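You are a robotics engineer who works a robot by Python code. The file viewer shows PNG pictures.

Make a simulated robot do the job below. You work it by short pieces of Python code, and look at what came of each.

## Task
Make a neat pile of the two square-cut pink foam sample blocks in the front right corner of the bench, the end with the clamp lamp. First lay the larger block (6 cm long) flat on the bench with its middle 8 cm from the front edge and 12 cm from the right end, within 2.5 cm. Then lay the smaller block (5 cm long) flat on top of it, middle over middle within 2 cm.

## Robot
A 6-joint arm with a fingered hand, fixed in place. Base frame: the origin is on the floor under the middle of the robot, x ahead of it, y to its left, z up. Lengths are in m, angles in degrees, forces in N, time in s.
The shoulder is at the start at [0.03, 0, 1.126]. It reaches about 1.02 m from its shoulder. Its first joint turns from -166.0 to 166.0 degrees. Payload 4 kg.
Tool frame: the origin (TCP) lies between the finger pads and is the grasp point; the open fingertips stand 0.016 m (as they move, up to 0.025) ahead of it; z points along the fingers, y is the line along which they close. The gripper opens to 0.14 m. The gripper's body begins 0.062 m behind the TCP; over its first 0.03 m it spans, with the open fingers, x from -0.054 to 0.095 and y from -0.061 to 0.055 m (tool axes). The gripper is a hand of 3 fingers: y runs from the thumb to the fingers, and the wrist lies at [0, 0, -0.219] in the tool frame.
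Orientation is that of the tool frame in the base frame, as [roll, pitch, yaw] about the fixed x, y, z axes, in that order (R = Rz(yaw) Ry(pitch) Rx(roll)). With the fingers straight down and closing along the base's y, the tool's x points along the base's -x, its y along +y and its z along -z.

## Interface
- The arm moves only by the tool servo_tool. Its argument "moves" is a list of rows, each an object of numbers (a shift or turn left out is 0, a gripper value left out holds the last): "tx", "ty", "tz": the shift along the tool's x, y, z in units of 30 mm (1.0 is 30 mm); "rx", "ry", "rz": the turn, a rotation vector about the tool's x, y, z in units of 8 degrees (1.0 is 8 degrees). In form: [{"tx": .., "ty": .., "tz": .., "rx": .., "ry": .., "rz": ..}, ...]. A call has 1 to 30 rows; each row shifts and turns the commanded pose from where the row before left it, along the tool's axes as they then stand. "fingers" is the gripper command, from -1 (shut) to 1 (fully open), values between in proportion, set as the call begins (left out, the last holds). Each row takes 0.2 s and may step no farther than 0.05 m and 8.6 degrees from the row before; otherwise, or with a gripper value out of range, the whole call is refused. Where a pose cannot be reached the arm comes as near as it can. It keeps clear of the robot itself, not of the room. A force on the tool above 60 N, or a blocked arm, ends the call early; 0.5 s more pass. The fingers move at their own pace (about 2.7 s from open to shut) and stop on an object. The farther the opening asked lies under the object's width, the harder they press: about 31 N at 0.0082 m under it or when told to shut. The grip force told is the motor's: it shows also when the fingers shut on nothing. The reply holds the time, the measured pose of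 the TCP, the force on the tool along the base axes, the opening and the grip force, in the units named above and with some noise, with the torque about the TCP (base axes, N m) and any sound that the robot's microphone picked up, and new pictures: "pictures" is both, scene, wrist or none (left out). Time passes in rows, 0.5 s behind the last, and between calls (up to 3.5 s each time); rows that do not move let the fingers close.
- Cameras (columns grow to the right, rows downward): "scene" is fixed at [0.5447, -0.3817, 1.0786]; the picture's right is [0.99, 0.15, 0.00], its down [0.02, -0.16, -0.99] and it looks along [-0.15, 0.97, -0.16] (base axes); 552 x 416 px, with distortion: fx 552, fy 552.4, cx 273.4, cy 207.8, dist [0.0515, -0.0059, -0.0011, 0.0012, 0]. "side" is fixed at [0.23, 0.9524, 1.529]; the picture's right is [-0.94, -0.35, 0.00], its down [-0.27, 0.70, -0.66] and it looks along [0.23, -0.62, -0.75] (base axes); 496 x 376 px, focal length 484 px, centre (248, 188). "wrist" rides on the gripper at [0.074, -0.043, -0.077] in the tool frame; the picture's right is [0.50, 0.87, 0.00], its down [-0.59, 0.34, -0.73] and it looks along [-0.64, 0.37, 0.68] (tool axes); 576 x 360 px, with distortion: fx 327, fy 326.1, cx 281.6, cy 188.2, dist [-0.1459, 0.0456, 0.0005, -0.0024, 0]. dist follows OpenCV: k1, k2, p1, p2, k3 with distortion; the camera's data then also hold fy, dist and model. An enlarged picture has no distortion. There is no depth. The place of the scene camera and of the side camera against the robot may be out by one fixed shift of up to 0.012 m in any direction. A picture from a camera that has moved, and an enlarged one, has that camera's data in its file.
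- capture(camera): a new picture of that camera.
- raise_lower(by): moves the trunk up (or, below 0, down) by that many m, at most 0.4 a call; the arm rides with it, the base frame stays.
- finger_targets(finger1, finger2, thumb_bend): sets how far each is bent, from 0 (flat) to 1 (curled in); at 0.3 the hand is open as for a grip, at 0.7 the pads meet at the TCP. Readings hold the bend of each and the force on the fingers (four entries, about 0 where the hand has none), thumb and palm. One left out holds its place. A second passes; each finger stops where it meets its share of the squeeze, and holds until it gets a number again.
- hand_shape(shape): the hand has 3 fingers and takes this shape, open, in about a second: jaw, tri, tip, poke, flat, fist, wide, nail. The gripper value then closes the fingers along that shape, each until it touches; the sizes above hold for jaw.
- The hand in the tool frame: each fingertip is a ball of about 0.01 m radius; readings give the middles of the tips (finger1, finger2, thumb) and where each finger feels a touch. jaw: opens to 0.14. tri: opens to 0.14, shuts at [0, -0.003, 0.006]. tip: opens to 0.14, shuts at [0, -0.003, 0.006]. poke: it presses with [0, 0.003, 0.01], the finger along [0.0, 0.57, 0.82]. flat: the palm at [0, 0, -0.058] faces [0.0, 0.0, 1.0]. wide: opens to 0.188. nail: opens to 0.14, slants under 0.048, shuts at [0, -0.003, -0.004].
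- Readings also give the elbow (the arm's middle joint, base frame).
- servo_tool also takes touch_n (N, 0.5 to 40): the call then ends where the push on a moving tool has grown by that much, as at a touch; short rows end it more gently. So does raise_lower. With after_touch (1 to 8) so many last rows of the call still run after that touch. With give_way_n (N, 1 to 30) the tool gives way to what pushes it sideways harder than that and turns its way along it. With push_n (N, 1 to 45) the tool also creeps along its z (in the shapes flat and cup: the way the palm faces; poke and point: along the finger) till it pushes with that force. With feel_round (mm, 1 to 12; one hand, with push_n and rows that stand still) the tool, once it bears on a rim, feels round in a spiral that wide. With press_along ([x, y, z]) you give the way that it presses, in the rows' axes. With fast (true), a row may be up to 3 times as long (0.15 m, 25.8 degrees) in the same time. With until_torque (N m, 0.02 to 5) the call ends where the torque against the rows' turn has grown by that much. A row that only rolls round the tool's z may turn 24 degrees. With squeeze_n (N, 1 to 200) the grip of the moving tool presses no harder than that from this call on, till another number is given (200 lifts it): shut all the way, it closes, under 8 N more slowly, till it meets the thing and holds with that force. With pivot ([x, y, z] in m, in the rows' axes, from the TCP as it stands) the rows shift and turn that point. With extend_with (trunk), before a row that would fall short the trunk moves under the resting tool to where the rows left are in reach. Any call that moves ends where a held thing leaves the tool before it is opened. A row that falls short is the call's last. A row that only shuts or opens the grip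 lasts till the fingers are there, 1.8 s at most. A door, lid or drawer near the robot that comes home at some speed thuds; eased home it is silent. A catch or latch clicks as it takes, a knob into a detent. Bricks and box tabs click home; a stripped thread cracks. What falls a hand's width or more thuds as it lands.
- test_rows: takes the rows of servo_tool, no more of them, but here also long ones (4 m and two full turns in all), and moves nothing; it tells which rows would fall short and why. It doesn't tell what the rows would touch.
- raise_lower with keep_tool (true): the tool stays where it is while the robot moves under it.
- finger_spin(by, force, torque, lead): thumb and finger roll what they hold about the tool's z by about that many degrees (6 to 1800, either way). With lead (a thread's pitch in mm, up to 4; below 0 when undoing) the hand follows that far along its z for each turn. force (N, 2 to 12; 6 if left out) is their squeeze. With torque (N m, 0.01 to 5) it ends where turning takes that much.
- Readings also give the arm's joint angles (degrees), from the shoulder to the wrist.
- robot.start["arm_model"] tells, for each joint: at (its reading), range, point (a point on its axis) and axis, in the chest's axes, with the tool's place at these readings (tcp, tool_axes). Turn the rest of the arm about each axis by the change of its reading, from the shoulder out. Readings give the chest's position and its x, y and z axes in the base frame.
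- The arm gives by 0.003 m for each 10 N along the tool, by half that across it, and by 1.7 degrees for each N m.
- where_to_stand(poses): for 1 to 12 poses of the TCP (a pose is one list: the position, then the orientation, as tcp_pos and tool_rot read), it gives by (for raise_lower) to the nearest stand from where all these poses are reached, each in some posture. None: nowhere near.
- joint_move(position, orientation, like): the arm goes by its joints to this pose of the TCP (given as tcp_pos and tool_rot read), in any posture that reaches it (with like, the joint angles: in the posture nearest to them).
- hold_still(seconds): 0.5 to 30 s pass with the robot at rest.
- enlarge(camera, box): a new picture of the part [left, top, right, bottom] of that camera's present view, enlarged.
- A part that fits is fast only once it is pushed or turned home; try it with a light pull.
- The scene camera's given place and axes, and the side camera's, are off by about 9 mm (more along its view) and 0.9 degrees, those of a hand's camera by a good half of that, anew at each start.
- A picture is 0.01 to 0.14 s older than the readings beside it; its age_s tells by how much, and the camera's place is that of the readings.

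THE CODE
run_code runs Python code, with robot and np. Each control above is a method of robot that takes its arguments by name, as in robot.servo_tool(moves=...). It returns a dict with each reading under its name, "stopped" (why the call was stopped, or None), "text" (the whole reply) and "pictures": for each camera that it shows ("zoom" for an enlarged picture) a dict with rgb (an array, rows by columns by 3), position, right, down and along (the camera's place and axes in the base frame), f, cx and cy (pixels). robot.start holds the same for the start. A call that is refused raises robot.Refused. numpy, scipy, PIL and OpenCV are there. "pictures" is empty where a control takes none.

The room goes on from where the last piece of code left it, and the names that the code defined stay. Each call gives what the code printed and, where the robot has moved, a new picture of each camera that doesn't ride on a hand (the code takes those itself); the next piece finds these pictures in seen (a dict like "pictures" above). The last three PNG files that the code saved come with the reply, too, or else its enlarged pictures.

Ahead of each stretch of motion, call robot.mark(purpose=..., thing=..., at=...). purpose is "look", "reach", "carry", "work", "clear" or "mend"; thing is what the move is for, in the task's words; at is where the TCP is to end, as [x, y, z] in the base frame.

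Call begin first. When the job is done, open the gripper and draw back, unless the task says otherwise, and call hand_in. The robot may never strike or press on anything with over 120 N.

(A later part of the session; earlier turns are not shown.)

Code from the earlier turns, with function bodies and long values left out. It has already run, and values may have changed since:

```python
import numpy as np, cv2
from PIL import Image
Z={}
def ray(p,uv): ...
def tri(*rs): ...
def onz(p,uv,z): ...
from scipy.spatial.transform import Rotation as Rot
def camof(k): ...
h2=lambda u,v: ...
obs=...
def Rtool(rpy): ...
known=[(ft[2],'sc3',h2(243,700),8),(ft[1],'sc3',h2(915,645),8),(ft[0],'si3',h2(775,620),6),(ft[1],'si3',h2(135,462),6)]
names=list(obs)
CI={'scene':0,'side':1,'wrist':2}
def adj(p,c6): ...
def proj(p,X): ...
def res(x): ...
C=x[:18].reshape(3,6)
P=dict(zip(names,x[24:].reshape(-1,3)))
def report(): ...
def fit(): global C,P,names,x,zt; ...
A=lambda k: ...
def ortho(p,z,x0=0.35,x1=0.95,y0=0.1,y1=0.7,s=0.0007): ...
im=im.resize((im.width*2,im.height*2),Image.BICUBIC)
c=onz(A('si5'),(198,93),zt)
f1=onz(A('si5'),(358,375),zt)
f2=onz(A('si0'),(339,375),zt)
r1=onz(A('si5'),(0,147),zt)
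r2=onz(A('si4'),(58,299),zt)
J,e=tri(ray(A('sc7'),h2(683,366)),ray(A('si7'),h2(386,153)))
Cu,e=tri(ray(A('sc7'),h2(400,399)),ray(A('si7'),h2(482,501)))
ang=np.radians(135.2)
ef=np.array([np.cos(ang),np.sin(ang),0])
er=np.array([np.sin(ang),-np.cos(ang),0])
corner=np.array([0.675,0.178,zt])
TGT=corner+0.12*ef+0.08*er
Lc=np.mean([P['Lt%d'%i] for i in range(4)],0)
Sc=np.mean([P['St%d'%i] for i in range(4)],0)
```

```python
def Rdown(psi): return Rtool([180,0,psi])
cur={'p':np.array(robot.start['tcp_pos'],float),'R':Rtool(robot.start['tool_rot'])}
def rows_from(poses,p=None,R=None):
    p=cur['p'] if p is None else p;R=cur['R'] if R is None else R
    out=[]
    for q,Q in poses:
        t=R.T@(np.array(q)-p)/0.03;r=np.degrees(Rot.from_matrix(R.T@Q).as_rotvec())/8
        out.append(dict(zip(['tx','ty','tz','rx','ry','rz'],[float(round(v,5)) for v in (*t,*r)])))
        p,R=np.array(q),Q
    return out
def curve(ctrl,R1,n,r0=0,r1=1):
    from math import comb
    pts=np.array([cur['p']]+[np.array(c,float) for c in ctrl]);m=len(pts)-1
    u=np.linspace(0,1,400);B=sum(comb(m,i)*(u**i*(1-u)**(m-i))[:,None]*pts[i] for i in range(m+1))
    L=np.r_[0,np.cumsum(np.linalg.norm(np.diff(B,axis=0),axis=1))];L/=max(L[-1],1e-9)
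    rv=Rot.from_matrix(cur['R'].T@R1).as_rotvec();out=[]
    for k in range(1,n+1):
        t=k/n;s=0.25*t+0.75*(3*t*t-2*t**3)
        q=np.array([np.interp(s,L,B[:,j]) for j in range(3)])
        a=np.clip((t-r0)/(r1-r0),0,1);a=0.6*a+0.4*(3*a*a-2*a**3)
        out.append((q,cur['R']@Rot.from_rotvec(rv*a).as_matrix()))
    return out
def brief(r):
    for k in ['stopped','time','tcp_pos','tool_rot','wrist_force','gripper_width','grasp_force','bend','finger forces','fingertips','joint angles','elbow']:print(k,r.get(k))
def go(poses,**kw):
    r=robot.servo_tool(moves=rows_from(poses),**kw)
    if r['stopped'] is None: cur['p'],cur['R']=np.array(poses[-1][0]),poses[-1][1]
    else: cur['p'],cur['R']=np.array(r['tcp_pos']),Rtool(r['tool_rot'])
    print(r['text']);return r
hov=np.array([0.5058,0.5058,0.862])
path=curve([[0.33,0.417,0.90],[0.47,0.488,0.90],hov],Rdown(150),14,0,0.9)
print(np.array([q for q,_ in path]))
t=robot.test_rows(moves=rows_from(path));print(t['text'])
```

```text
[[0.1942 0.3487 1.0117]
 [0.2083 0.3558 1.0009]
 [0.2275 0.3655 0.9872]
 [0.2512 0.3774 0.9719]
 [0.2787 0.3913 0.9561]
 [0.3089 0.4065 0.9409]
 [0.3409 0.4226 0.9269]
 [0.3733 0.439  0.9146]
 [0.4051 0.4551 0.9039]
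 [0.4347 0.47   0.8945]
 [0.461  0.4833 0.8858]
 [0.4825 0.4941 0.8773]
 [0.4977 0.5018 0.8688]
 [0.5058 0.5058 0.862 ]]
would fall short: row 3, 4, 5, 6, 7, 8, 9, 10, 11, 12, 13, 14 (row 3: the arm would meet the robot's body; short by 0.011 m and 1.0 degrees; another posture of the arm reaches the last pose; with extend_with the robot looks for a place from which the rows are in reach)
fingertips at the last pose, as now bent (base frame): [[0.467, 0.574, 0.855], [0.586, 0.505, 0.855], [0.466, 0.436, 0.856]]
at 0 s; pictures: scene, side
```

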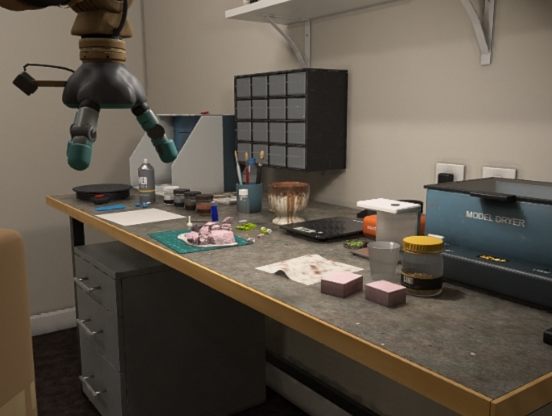

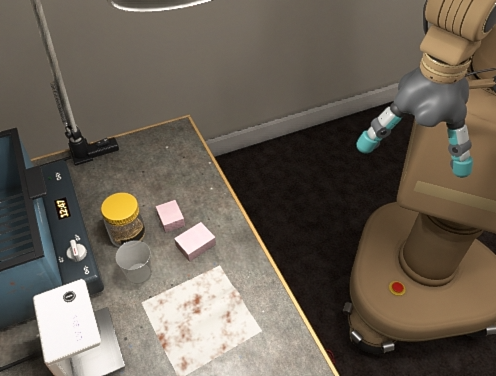

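```python
def tst(path,name=''):
    t=robot.test_rows(moves=rows_from(path));print(name,t['text'].split('\n')[0]);return t
tst(curve([hov],Rdown(150),14,0,0.9),'straight')
tst(curve([[0.33,0.417,1.0],[0.44,0.47,0.90],hov],Rdown(150),14,0,0.9),'high')
tst(curve([[0.33,0.417,0.90],[0.47,0.488,0.90],hov],Rdown(180),14,0,0.9),'noturn')
tst(curve([[0.25,0.48,0.95],[0.44,0.50,0.90],hov],Rdown(150),14,0,0.9),'left')
for d in ([0.05,0,0],[0,0.05,0],[0,0,-0.05],[0.03,0.06,0],[0.03,0.06,-0.05]):
    tst(curve([cur['p']+d],cur['R'],4),str(d))
```

```text
straight would fall short: row 3, 4, 5, 6, 7, 8, 9, 10, 11, 12, 13, 14 (row 3: the arm would meet the robot's body; short by 0.007 m and 1.0 degrees; another posture of the arm reaches the last pose; with extend_with the robot looks for a place from which the rows are in reach)
high would fall short: row 4, 5, 6, 7, 8, 9, 10, 11, 12, 13, 14 (row 4: the arm would meet the robot's body; short by 0.029 m and 2.0 degrees; another posture of the arm reaches the last pose; with extend_with the robot looks for a place from which the rows are in reach)
noturn would fall short: row 3, 4, 5, 6, 7, 8, 9, 10, 11, 12, 13, 14 (row 3: the arm would meet the robot's body; short by 0.011 m and 0.0 degrees; another posture of the arm reaches the last pose; with extend_with the robot looks for a place from which the rows are in reach)
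left would fall short: row 3, 4, 5, 6, 7, 8, 9, 10, 11, 12, 13, 14 (row 3: the arm would meet the robot's body; short by 0.012 m and 1.0 degrees; another posture of the arm reaches the last pose; with extend_with the robot looks for a place from which the rows are in reach)
[0.05, 0, 0] every row is in reach
[0, 0.05, 0] every row is in reach
[0, 0, -0.05] every row is in reach
[0.03, 0.06, 0] would fall short: row 4 (row 4: the arm would meet the robot's body; short by 0.005 m and 0.0 degrees; the last pose is in reach with the trunk moved by -0.05 m; with extend_with the robot looks for a place from which the rows are in reach)
[0.03, 0.06, -0.05] would fall short: row 3, 4 (row 3: the arm would meet the robot's body; short by 0.026 m and 0.0 degrees; the last pose is in reach with the trunk moved by 0.05 m; with extend_with the robot looks for a place from which the rows are in reach)
at 0 s; pictures: scene, side
```

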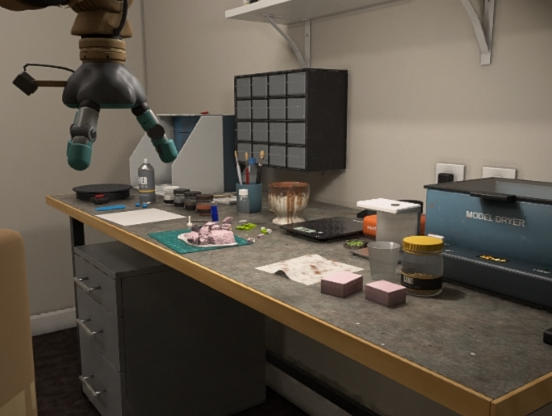

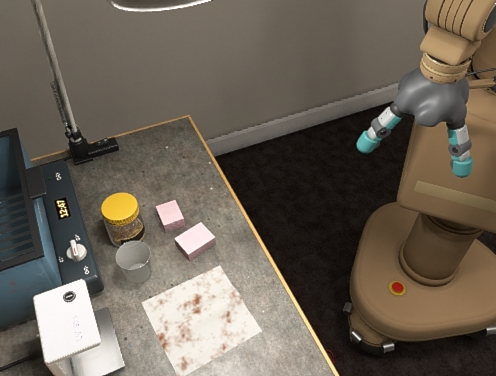

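```python
def pol(b,r,z): return np.array([0.03+r*np.cos(np.radians(b)),r*np.sin(np.radians(b)),z])
def lin(wps,ns):
    out=[];p=cur['p'];R=cur['R']
    for (q,Q),n in zip(wps,ns):
        rv=Rot.from_matrix(R.T@Q).as_rotvec()
        for k in range(1,n+1): out.append((p+(q-p)*k/n,R@Rot.from_rotvec(rv*k/n).as_matrix()))
        p,R=q,Q
    return out
for b in (80,60,55,47,35,20,0):
    tst(lin([(pol(b,0.378,1.018),Rdown(180)),(pol(b,0.69,0.87),Rdown(165))],[10,20]),'b=%d'%b)
```

```text
b=80 would fall short: row 12, 13, 14, 15, 16, 17, 18, 19, 20, 21, 22, 23, 24, 25, 26, 27, 28, 29, 30 (row 12: the arm would meet the robot's body; short by 0.015 m and 1.0 degrees; another posture of the arm reaches the last pose; with extend_with the robot looks for a place from which the rows are in reach)
b=60 would fall short: row 13, 14, 15, 16, 17, 18, 19, 20, 21, 22, 23, 24, 25, 26, 27, 28, 29, 30 (row 13: the arm would meet the robot's body; short by 0.012 m and 1.0 degrees; another posture of the arm reaches the last pose; with extend_with the robot looks for a place from which the rows are in reach)
b=55 every row is in reach
b=47 every row is in reach
b=35 every row is in reach
b=20 every row is in reach
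b=0 every row is in reach
at 0 s; pictures: scene, side
```

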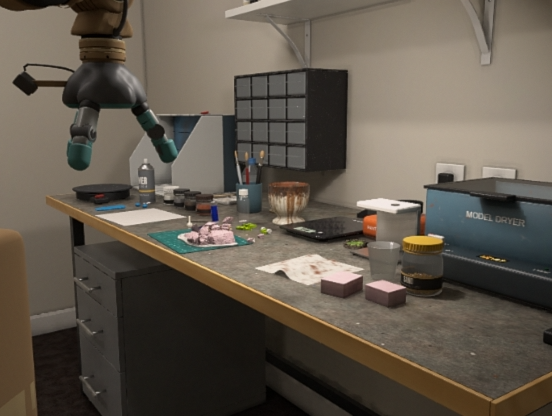

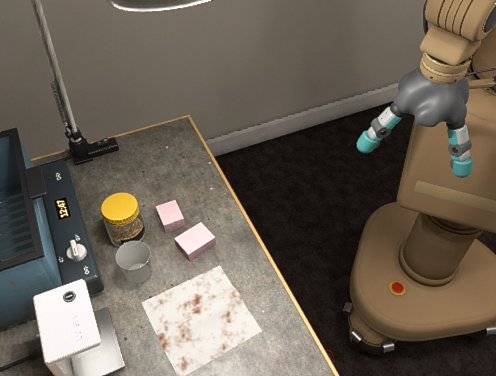

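```python
path=curve([[0.31,0.295,0.95],[0.47,0.468,0.90],hov],Rdown(150),15,0,0.9)
print(np.array([q for q,_ in path]))
t=tst(path)
full=lin([(hov,Rdown(150))],[1])
if 'every row' in t['text']:
    robot.mark(purpose='reach',thing='larger pink foam block',at=[0.5058,0.5058,0.809])
    r=go(path,fingers=0.06,pictures='both')
    W1=r['pictures']['wrist']
    Image.fromarray(W1['rgb']).resize((1152,720),Image.BICUBIC).save('w.png')
```

```text
[[0.195  0.3414 1.0134]
 [0.2104 0.3377 1.0053]
 [0.2316 0.3357 0.9946]
 [0.2575 0.3377 0.9823]
 [0.2864 0.3445 0.969 ]
 [0.3168 0.3563 0.9556]
 [0.3473 0.3722 0.9424]
 [0.3771 0.3911 0.9296]
 [0.4051 0.4118 0.9175]
 [0.4309 0.433  0.9059]
 [0.4537 0.4535 0.8951]
 [0.4731 0.4721 0.885 ]
 [0.4886 0.4877 0.8757]
 [0.4996 0.4992 0.8677]
 [0.5058 0.5058 0.862 ]]
 every row is in reach
time: 3.5
tcp_pos: [0.5064, 0.5036, 0.8595]
tool_rot: [-179.5, 0.0, 150.1]
wrist_force: [-0.4, 0.2, 0.3]
torque: [-0.02, 0.01, 0.0]
gripper_width: 0.0738
grasp_force: 0.0
shape: jaw
bend: [0.49, 0.49, 0.49]
finger forces: [0.0, 0.0, 0.0, 0.1, 0.0, 0.2]
fingertips: [[0.0408, 0.0235, 0.0067], [-0.0403, 0.0242, 0.0064], [0.0005, -0.0479, 0.006]]
joint angles: [-46.6, 64.3, 0.0, 127.4, -0.2, 90.4, -13.4]
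elbow: [0.2546, 0.2368, 1.2843]
joints allow a turn about the tool's z of: [180.0, -150.0]
trunk travel left (down, up): [-0.125, 0.465]
chest position: [0.0, 0.0007, 1.1249]
chest axes: [[1.0, 0.0, -0.0002], [0.0, 1.0, -0.0002], [0.0002, 0.0002, 1.0]]
at 4 s; pictures: scene, side, w.png
```

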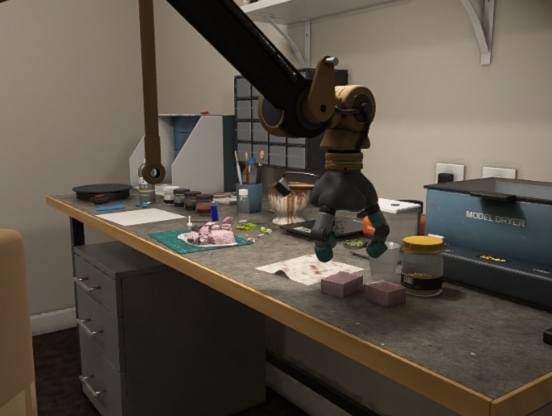

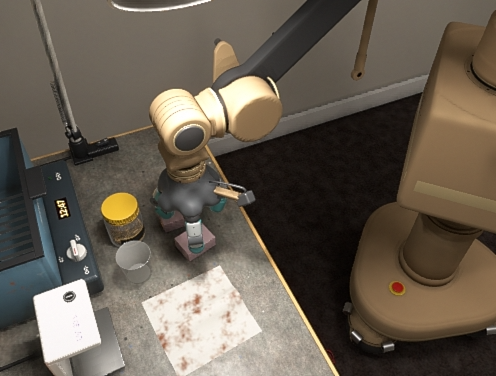

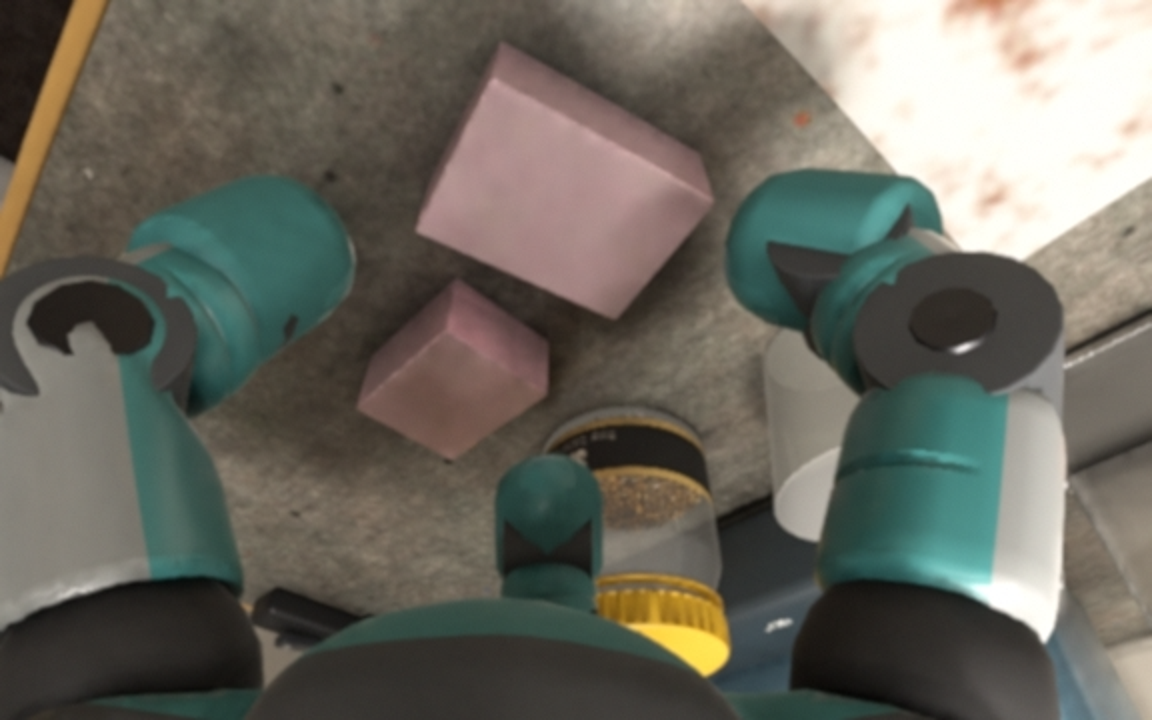

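```python
e=robot.enlarge(camera='wrist',box=[160,10,380,240]);Z['w4']=e['pictures']['zoom']
print({a:b for a,b in Z['w4'].items() if a!='rgb'})
Z['sc8']=robot.enlarge(camera='scene',box=[290,165,450,310])['pictures']['zoom']
def adjw(p):
    # wrist offset is fixed in the camera's own axes
    B0=np.array([Z['w3'][a] for a in('right','down','along')]).T;B=np.array([p[a] for a in('right','down','along')]).T
    M=B@B0.T
    return adj(p,np.r_[M@C[2,:3],M@C[2,3:]])
im=cv2.resize(Z['w4']['rgb'],None,fx=2,fy=2,interpolation=cv2.INTER_CUBIC)
for n in names:
    if n[0] in 'LS':
        uv=proj(adjw(Z['w4']),P[n])*2+0.5;print(n,uv);cv2.circle(im,tuple(int(round(a)) for a in uv),2,(0,255,0),-1)
Image.fromarray(im).save('w4.png')
im=cv2.resize(Z['sc8']['rgb'],None,fx=2,fy=2,interpolation=cv2.INTER_CUBIC)
Rr=Rtool(r['tool_rot'])
for f in r['fingertips']:
    X=np.array(r['tcp_pos'])+Rr@np.array(f);print(X);uv=proj(A('sc8'),X)*2+.5
    rad=0.01*Z['sc8']['f']*2/((X-A('sc8')['position'])@A('sc8')['along'])
    cv2.circle(im,tuple(int(round(a)) for a in uv),int(rad),(255,255,0),1)
Image.fromarray(im).save('sc8.png')
```

```text
{'position': array([0.4211, 0.5059, 0.9371]), 'right': array([-0.0006,  1.    , -0.009 ]), 'down': array([0.6793, 0.0071, 0.7338]), 'along': array([ 0.7339, -0.0057, -0.6793]), 'f': 481.9, 'cx': 305.7, 'cy': 280.1, 'age_s': 0.024}
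Lt0 [384.9833 339.1959]
Lt1 [496.5088  97.4155]
Lt2 [840.3528 295.6258]
Lt3 [688.107  475.8809]
St0 [297.2917 607.7397]
St1 [433.2987 490.297 ]
St2 [584.4101 588.9034]
St3 [443.1546 685.6009]
Lb0 [407.1119 265.3071]
Lb1 [510.2862  38.1626]
Lb2 [817.3396 219.7532]
Sb0 [321.1266 532.6456]
Sb1 [449.8838 414.4724]
[0.4827 0.5443 0.8526]
[0.5534 0.5044 0.8529]
[0.4821 0.4623 0.8539]
at 4 s; pictures: w4.png, sc8.png
```

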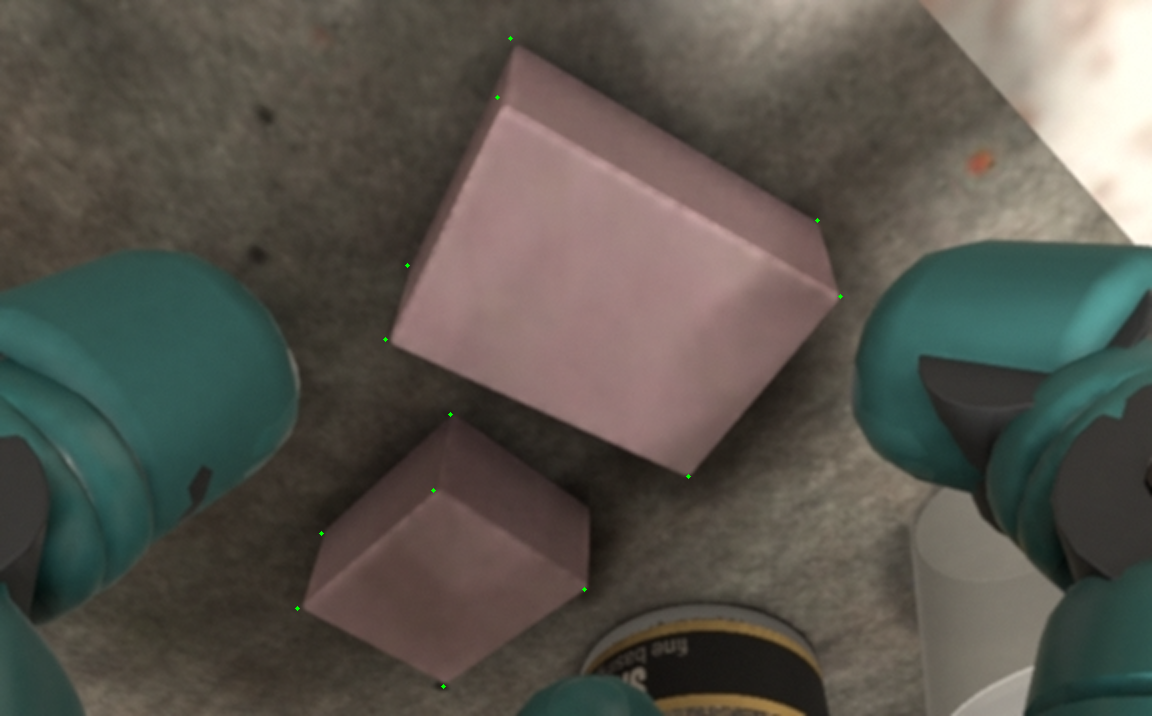

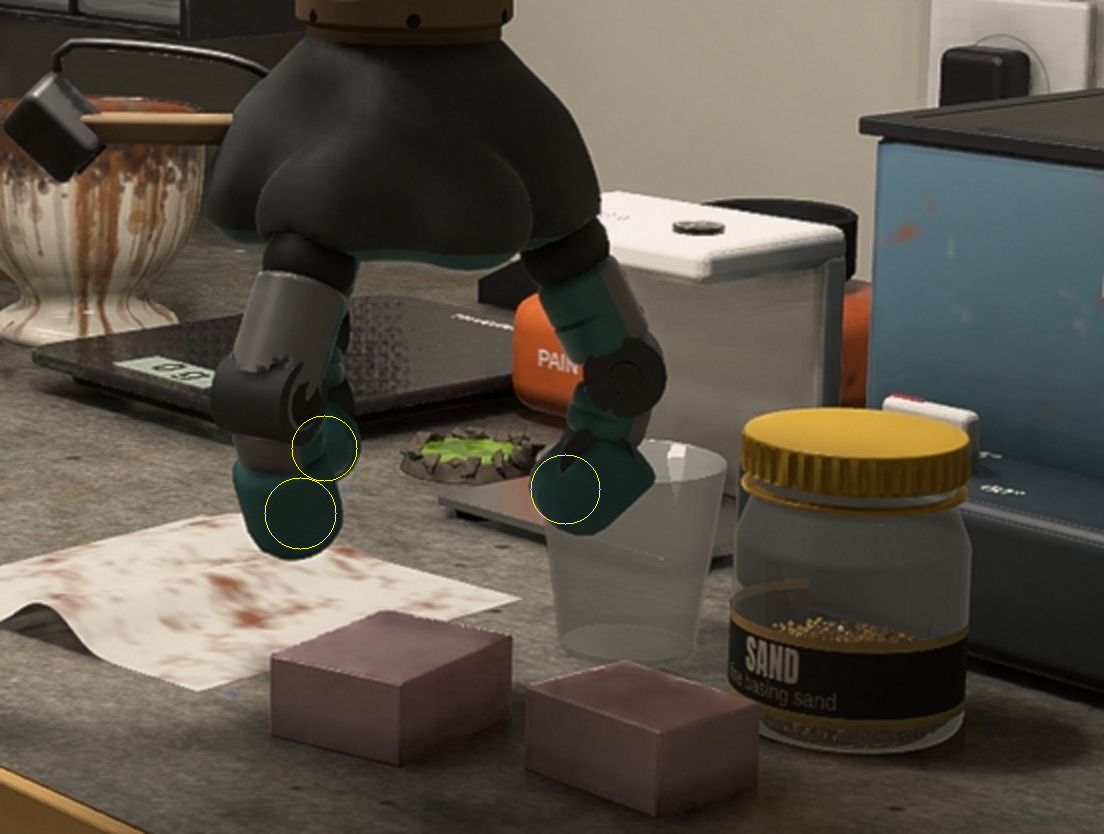

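```python
new={'Lt0':(390,342),'Lt1':(505,106),'Lt2':(838,297),'Lt3':(689,475),'Lb1':(516,44),'Lb2':(818,223),'St0':(303,608),'St1':(440,489),'St2':(588,585),'St3':(447,682),'Sb1':(452,416),'Sb0':(322,536)}
for n,uv in new.items():
    obs[n]=[o for o in obs[n] if o[0]!='w4']+[('w4',h2(*uv))]
B0=np.array([Z['w3'][a] for a in('right','down','along')]).T
def camadj(k,C):
    p=Z[k]
    if camof(k)=='wrist':
        M=np.array([p[a] for a in('right','down','along')]).T@B0.T
        return adj(p,np.r_[M@C[2,:3],M@C[2,3:]])
    return adj(p,C[CI[camof(k)]])
def res(x):
    C=x[:18].reshape(3,6);sh=x[18:21];zt,hL,hS=x[21:24];P=dict(zip(names,x[24:].reshape(-1,3)))
    cams={k:camadj(k,C) for k in Z}
    r=[]
    for n in names:
        for k,uv in obs[n]: r+=list((proj(cams[k],P[n])-uv)/1.2)
        z=zt+(hL if n[:2]=='Lt' else hS if n[:2]=='St' else 0)
        r.append((P[n][2]-z)/0.0004)
    for X,k,uv,s in known: r+=list((proj(cams[k],X)-uv)/s)
    for i in(0,1): r+=list((C[i,:3]-sh)/0.006)+list(C[i,3:]/np.radians(0.55))
    r+=list(sh/0.006)+list(C[2,:3]/0.003)+list(C[2,3:]/np.radians(0.33))
    return np.array(r)
fit()
A=lambda k:camadj(k,C)
for n in new: print(n,P[n],np.round(proj(A('w4'),P[n])-h2(*new[n]),1))
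Lc=np.mean([P['Lt%d'%i] for i in range(4)],0);Sc=np.mean([P['St%d'%i] for i in range(4)],0)
def boxdist(X,c,ang,hl,hw,top):
    a=np.radians(ang);d=X-c;u=d[...,0]*np.cos(a)+d[...,1]*np.sin(a);v=-d[...,0]*np.sin(a)+d[...,1]*np.cos(a)
    return np.sqrt(np.maximum(abs(u)-hl,0)**2+np.maximum(abs(v)-hw,0)**2+np.maximum(X[...,2]-top,0)**2)
for dl in (0,6,10,12,15):
  for du in (-0.0025,0):
    rr=0.037/np.cos(np.radians(dl));v0=0.032-rr*np.sin(np.radians(60-dl))
    eu=np.array([.5,.866,0]);ev=np.array([.866,-.5,0]);T=Lc+du*eu+v0*ev;T[2]=zt+0.017
    e=np.array([np.cos(np.radians(dl)),np.sin(np.radians(dl)),0])
    seg=np.array([T+e*(0.047+d)+[0,0,h] for d,h in zip(np.linspace(0.002,0.015,10),np.linspace(0,0.013,10))])
    print(dl,du,T,'clear(visual r=14mm)',boxdist(seg,Sc,135.5,0.025,0.02,Sc[2]).min()-0.014,'contact u',du+rr*np.cos(np.radians(60-dl)))
```

```text
[[ 0.0015 -0.0019 -0.0061]
 [ 0.0072 -0.0033  0.    ]
 [-0.0023 -0.0001  0.0015]] [[-0.3823  0.2801  1.0423]
 [ 0.2062  0.331   0.1766]
 [-0.141   0.2726 -0.0716]] [ 0.0028 -0.0017 -0.002   0.7791  0.0239  0.0239] 19.971893485130483 1.8951610473764031
L [0.5066 0.5056 0.803 ] [(0.059, -119.8), (0.0439, 150.1), (0.059, 59.8), (0.0435, -29.8)]
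S [0.5759 0.4693 0.8029] [(0.0394, -134.9), (0.0488, 135.4), (0.0393, 45.4), (0.049, -44.4)]
Lt0 [0.5109 0.469  0.8031] [ 0.4 -0.3]
Lt1 [0.4728 0.4909 0.8028] [-0.6 -0.5]
Lt2 [0.5025 0.5419 0.8029] [0.6 0.3]
Lt3 [0.5402 0.5203 0.8032] [0.2 0.2]
Lb1 [0.4732 0.4907 0.779 ] [-0.3  0.4]
Lb2 [0.5023 0.5418 0.7789] [-0.2  0. ]
St0 [0.5794 0.4382 0.8029] [-0.2 -0.6]
St1 [0.5446 0.4725 0.8028] [-0.7  0.4]
St2 [0.5722 0.5005 0.803 ] [-0.4  1. ]
St3 [0.6072 0.4662 0.803 ] [-0.2  0.7]
Sb1 [0.5453 0.4723 0.7791] [ 0.6 -0.3]
Sb0 [0.5801 0.4378 0.7795] [ 1.1 -1.6]
0 -0.0025 [0.5053 0.5034 0.7961] clear(visual r=14mm) -0.0063770721026737255 contact u 0.016000000000000004
0 0 [0.5066 0.5056 0.7961] clear(visual r=14mm) -0.005875091580812267 contact u 0.018500000000000003
6 -0.0025 [0.507  0.5024 0.7961] clear(visual r=14mm) -0.0038174618023755873 contact u 0.01936784869806025
6 0 [0.5083 0.5046 0.7961] clear(visual r=14mm) -0.002648514494945905 contact u 0.021867848698060247
10 -0.0025 [0.5081 0.5018 0.7961] clear(visual r=14mm) -0.0012673362513799039 contact u 0.021650034852647156
10 0 [0.5094 0.5039 0.7961] clear(visual r=14mm) 0.00019190592949983043 contact u 0.024150034852647155
12 -0.0025 [0.5087 0.5014 0.7961] clear(visual r=14mm) 0.00013460663693951568 contact u 0.022810937139450576
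12 0 [0.51   0.5036 0.7961] clear(visual r=14mm) 0.001645385479449665 contact u 0.025310937139450575
15 -0.0025 [0.5096 0.5009 0.7961] clear(visual r=14mm) 0.0022958283636019972 contact u 0.024585879880048463
15 0 [0.5109 0.5031 0.7961] clear(visual r=14mm) 0.003853456359844498 contact u 0.02708587988004846
at 4 s; pictures: none, as the robot has not moved
```

```python
print(e.get('tcp_pos') if isinstance(e,dict) else '')
cur['p'],cur['R']=np.array(r['tcp_pos']),Rtool(r['tool_rot'])
G=np.array([0.5087,0.5014,0.802])
path=curve([[G[0],G[1],0.85],[G[0],G[1],0.83],G],Rdown(162),8,0,0.5)
r=go(path,fingers=-0.02,pictures='wrist')
Image.fromarray(r['pictures']['wrist']['rgb']).resize((1152,720),Image.BICUBIC).save('w.png')
def zoom(cam,box,name):
    p=robot.enlarge(camera=cam,box=box)['pictures']['zoom'];Z[name]=p
    Image.fromarray(cv2.resize(p['rgb'],None,fx=2,fy=2,interpolation=cv2.INTER_CUBIC)).save(name+'.png');return p
zoom('scene',[300,215,430,315],'sc9');zoom('side',[140,185,250,275],'si9');
```

```text
time: 5.4
tcp_pos: [0.5094, 0.5031, 0.8025]
tool_rot: [179.9, 0.2, 161.8]
wrist_force: [-0.1, 0.1, -0.4]
torque: [-0.01, 0.0, -0.02]
gripper_width: 0.0696
grasp_force: 0.0
shape: jaw
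bend: [0.51, 0.51, 0.5]
finger forces: [0.1, 0.1, 0.0, 0.0, 0.0, 0.1]
fingertips: [[0.0385, 0.0217, 0.0055], [-0.0378, 0.022, 0.0049], [-0.0008, -0.0451, 0.0046]]
joint angles: [-46.4, 70.6, 0.0, 131.7, -0.1, 89.8, -25.2]
elbow: [0.2705, 0.2499, 1.2448]
joints allow a turn about the tool's z of: [190.0, -140.0]
trunk travel left (down, up): [-0.125, 0.465]
chest position: [0.0001, 0.0008, 1.1249]
chest axes: [[1.0, 0.0, -0.0003], [0.0, 1.0, -0.0003], [0.0003, 0.0003, 1.0]]
at 5 s; pictures: scene, side, w.png, sc9.png, si9.png
```

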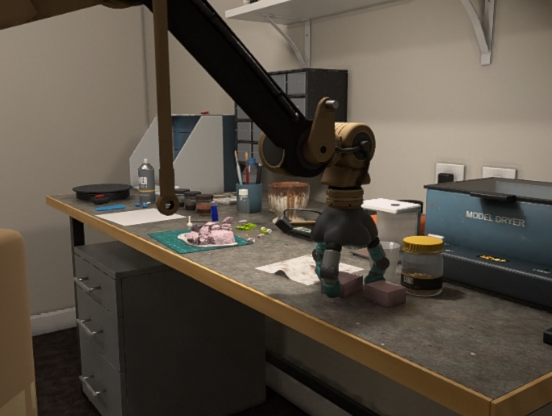

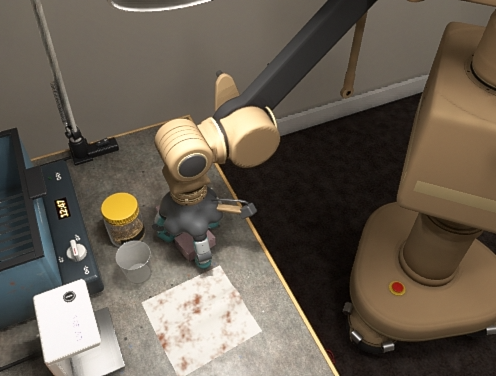

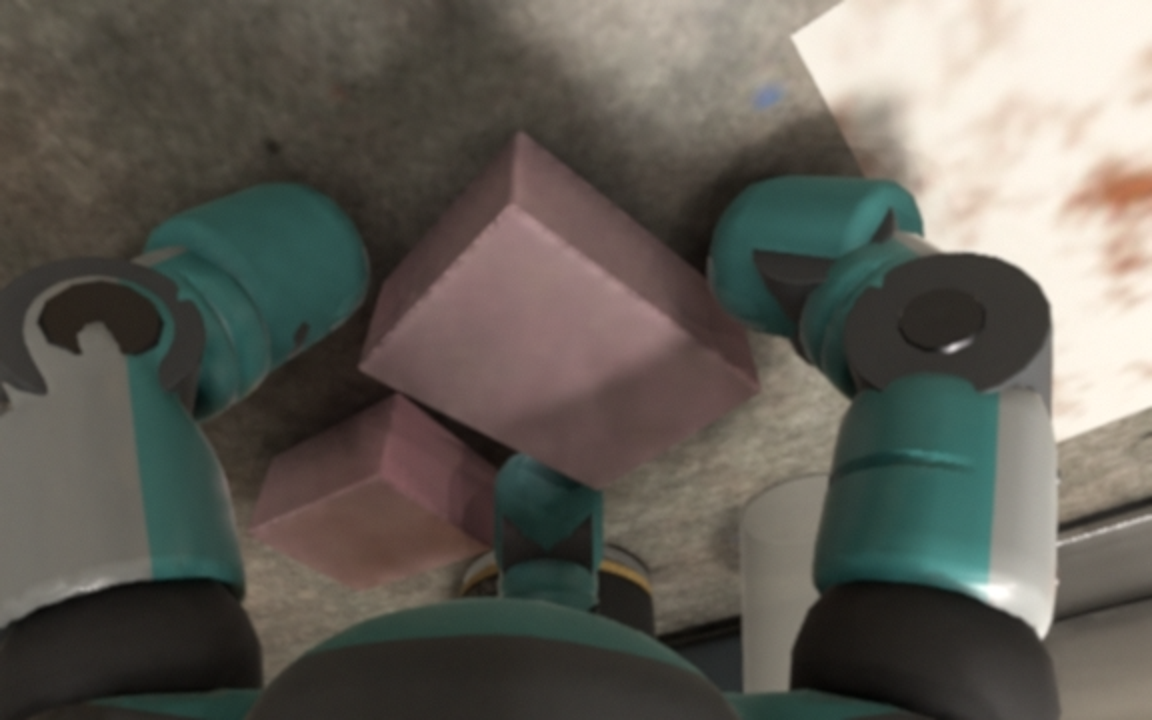

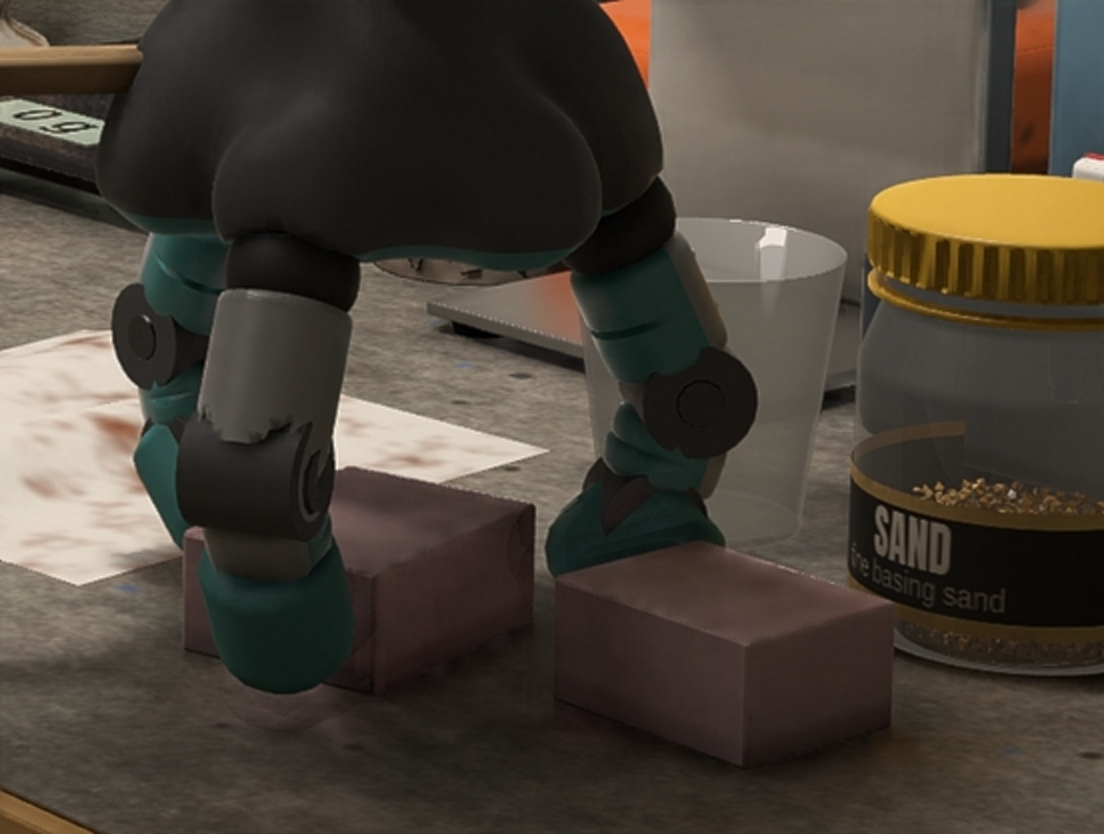

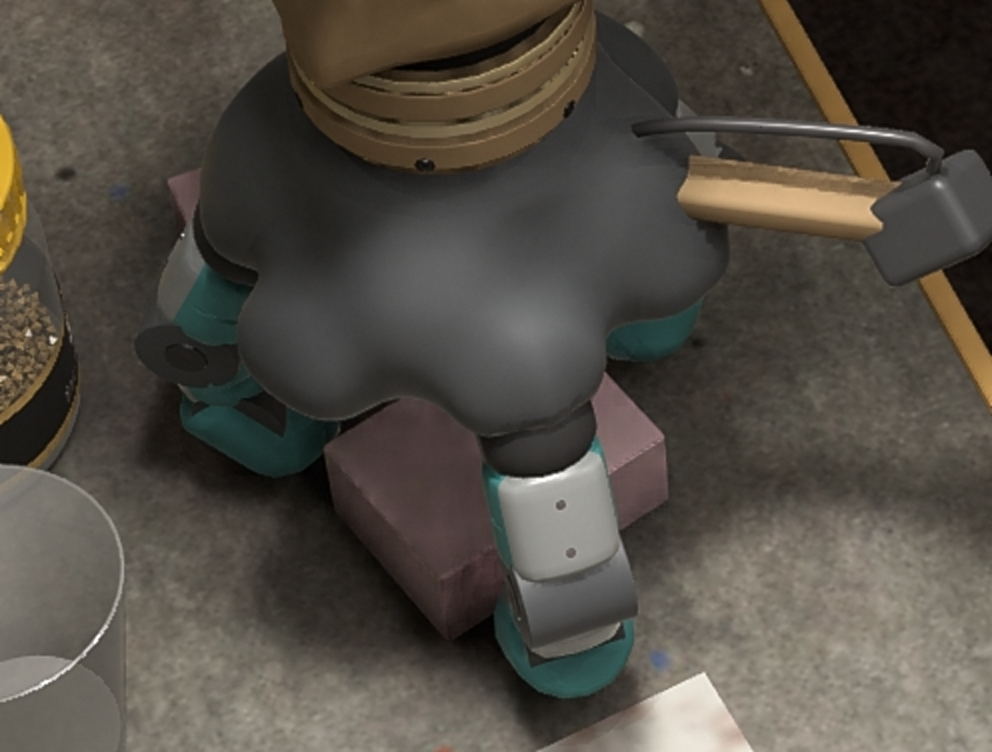

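```python
q=cur['p']+np.array([-0.0007,-0.0015,-0.0012])
r=go([(q,cur['R'])]*5,fingers=-1,squeeze_n=6,pictures='wrist')
Image.fromarray(r['pictures']['wrist']['rgb']).resize((1152,720),Image.BICUBIC).save('w.png')
zoom('scene',[300,215,430,315],'sc9');
```

```text
time: 6.9
tcp_pos: [0.5085, 0.5034, 0.8026]
tool_rot: [179.9, 0.2, 161.8]
wrist_force: [-0.3, -0.4, 0.1]
mean force: [-0.02, -0.04, -0.28]
torque: [0.02, 0.02, -0.02]
gripper_width: 0.0507
grasp_force: 6.2
shape: jaw
bend: [0.56, 0.57, 0.56]
finger forces: [3.4, 2.8, 0.1, 0.0, 1.3, 0.0]
fingertips: [[0.03, 0.0172, 0.0047], [-0.0286, 0.0172, 0.0056], [0.0003, -0.0332, 0.0037]]
touch: [[0.0226, 0.017, 0.0049], [-0.0225, 0.0182, 0.0051], [-0.0013, -0.023, 0.0035]]
joint angles: [-46.4, 70.6, 0.0, 132.0, -0.1, 89.8, -25.2]
elbow: [0.2705, 0.2499, 1.2448]
joints allow a turn about the tool's z of: [190.0, -140.0]
trunk travel left (down, up): [-0.125, 0.465]
chest position: [0.0001, 0.0008, 1.1249]
chest axes: [[1.0, 0.0, -0.0002], [0.0, 1.0, -0.0003], [0.0002, 0.0003, 1.0]]
at 7 s; pictures: scene, side, w.png, sc9.png
```

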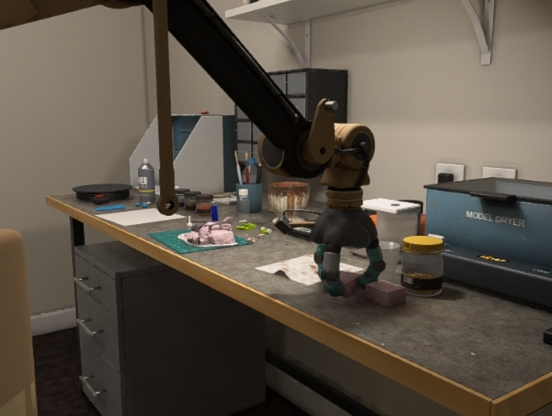

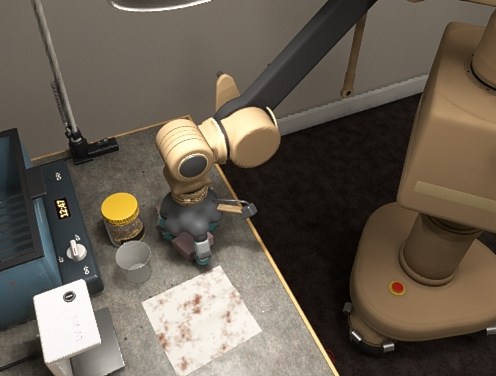

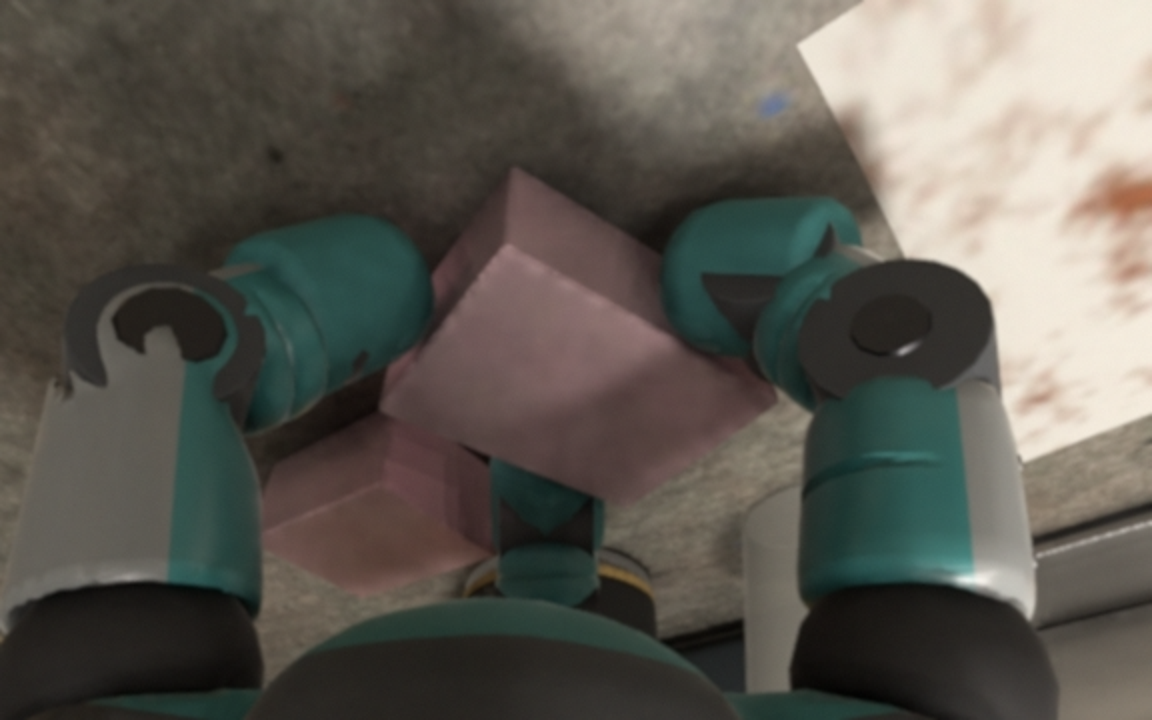

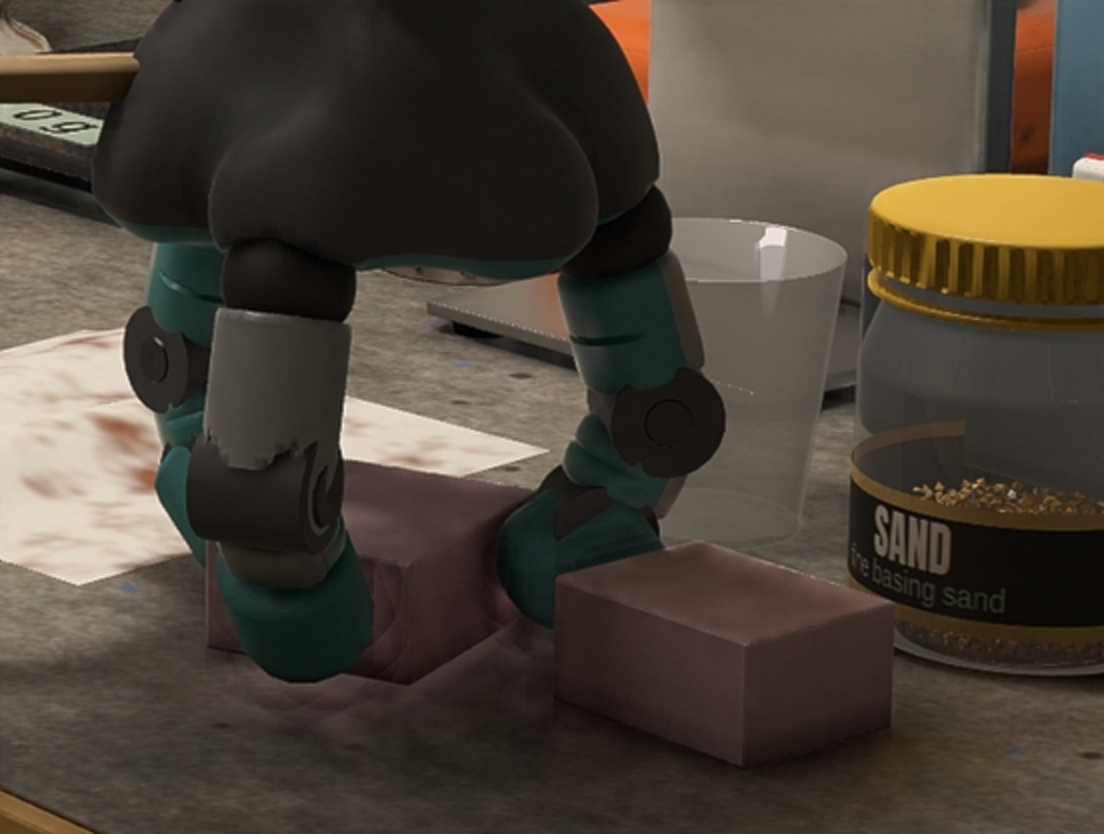

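```python
def wcam(p):
    Z['wtmp']=p;return camadj('wtmp',C)
wp=wcam(r['pictures']['wrist'])
Q=np.array([onz(wp,h2(*uv),0.803) for uv in [(380,409),(511,245),(777,399),(622,507)]]);print(Q,Q.mean(0))
print([(float(round(np.linalg.norm(Q[i]-Q[i-1]),4)),float(round(np.degrees(np.arctan2(*(Q[i]-Q[i-1])[1::-1])),1))) for i in range(4)])
Rr=Rtool(r['tool_rot']);off=Rr.T@(Q.mean(0)-np.array(r['tcp_pos']));print('in tool',off)
d=(Q[2]-Q[1])+(Q[3]-Q[0]);angL=np.degrees(np.arctan2(d[1],d[0]));print(angL)
psiP=161.8+(45.0-angL);print('psi',psiP)
TP=TGT-Rdown(psiP)@np.array([off[0],off[1],0]);TP[2]=0.8026;print(TP)
cur['p'],cur['R']=np.array(r['tcp_pos']),Rtool(r['tool_rot'])
p0=cur['p']
path=curve([p0+[0,0,0.06],p0+[-0.01,-0.015,0.10],[TP[0]-0.03,TP[1]+0.02,0.89],[TP[0],TP[1],0.86],[TP[0],TP[1],0.815]],Rdown(psiP),16,0.2,0.85)
print(np.array([q for q,_ in path]));t=tst(path)
```

```text
[[0.5196 0.4705 0.803 ]
 [0.4784 0.489  0.803 ]
 [0.5022 0.5415 0.803 ]
 [0.5436 0.5234 0.803 ]] [0.511  0.5061 0.803 ]
[(0.0581, -114.4), (0.0452, 155.8), (0.0576, 65.6), (0.0452, -23.6)]
in tool [-0.0015  0.0033 -0.0004]
65.58417007853436
psi 141.21582992146566
[0.643  0.3177 0.8026]
[[0.5085 0.5033 0.81  ]
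 [0.5084 0.5024 0.822 ]
 [0.5093 0.4987 0.8377]
 [0.5134 0.4893 0.8541]
 [0.522  0.4735 0.867 ]
 [0.534  0.4541 0.875 ]
 [0.5481 0.4332 0.879 ]
 [0.5634 0.4119 0.8799]
 [0.5792 0.3909 0.8782]
 [0.5948 0.3711 0.8741]
 [0.6097 0.3531 0.8677]
 [0.623  0.3378 0.8588]
 [0.6337 0.3264 0.8472]
 [0.6402 0.32   0.834 ]
 [0.6426 0.3179 0.8224]
 [0.643  0.3177 0.815 ]]
 every row is in reach
at 7 s; pictures: scene, side
```

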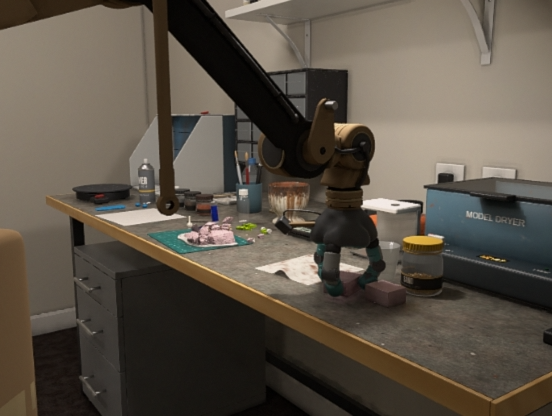

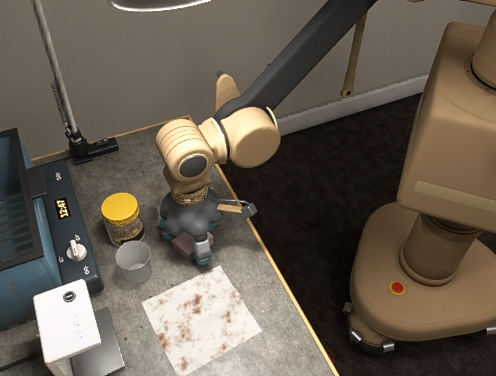

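```python
robot.mark(purpose='carry',thing='larger pink foam block',at=[float(v) for v in TP])
r=go(path,pictures='wrist')
W2=r['pictures']['wrist']
Image.fromarray(W2['rgb']).resize((1152,720),Image.BICUBIC).save('w.png')
zoom('scene',[400,260,552,400],'sc9');
```

```text
time: 10.7
tcp_pos: [0.6438, 0.3158, 0.8134]
tool_rot: [179.7, 0.0, 141.4]
wrist_force: [-0.1, -0.3, -0.5]
torque: [-0.01, -0.01, -0.01]
gripper_width: 0.0483
grasp_force: 5.8
shape: jaw
bend: [0.57, 0.58, 0.57]
finger forces: [4.1, 3.6, 0.0, 0.1, 2.2, 0.1]
fingertips: [[0.0284, 0.0169, 0.0043], [-0.0284, 0.0169, 0.0044], [0.0007, -0.0307, 0.0046]]
touch: [[0.0229, 0.017, 0.0067], [-0.0223, 0.018, 0.0061], [-0.0011, -0.0214, 0.0044]]
joint angles: [-27.2, 68.6, 0.0, 132.1, 0.1, 89.6, -24.3]
elbow: [0.3309, 0.1552, 1.2584]
joints allow a turn about the tool's z of: [190.0, -140.0]
trunk travel left (down, up): [-0.125, 0.465]
chest position: [0.0001, 0.0008, 1.1249]
chest axes: [[1.0, 0.0, -0.0003], [0.0, 1.0, -0.0002], [0.0003, 0.0002, 1.0]]
at 11 s; pictures: scene, side, w.png, sc9.png
```

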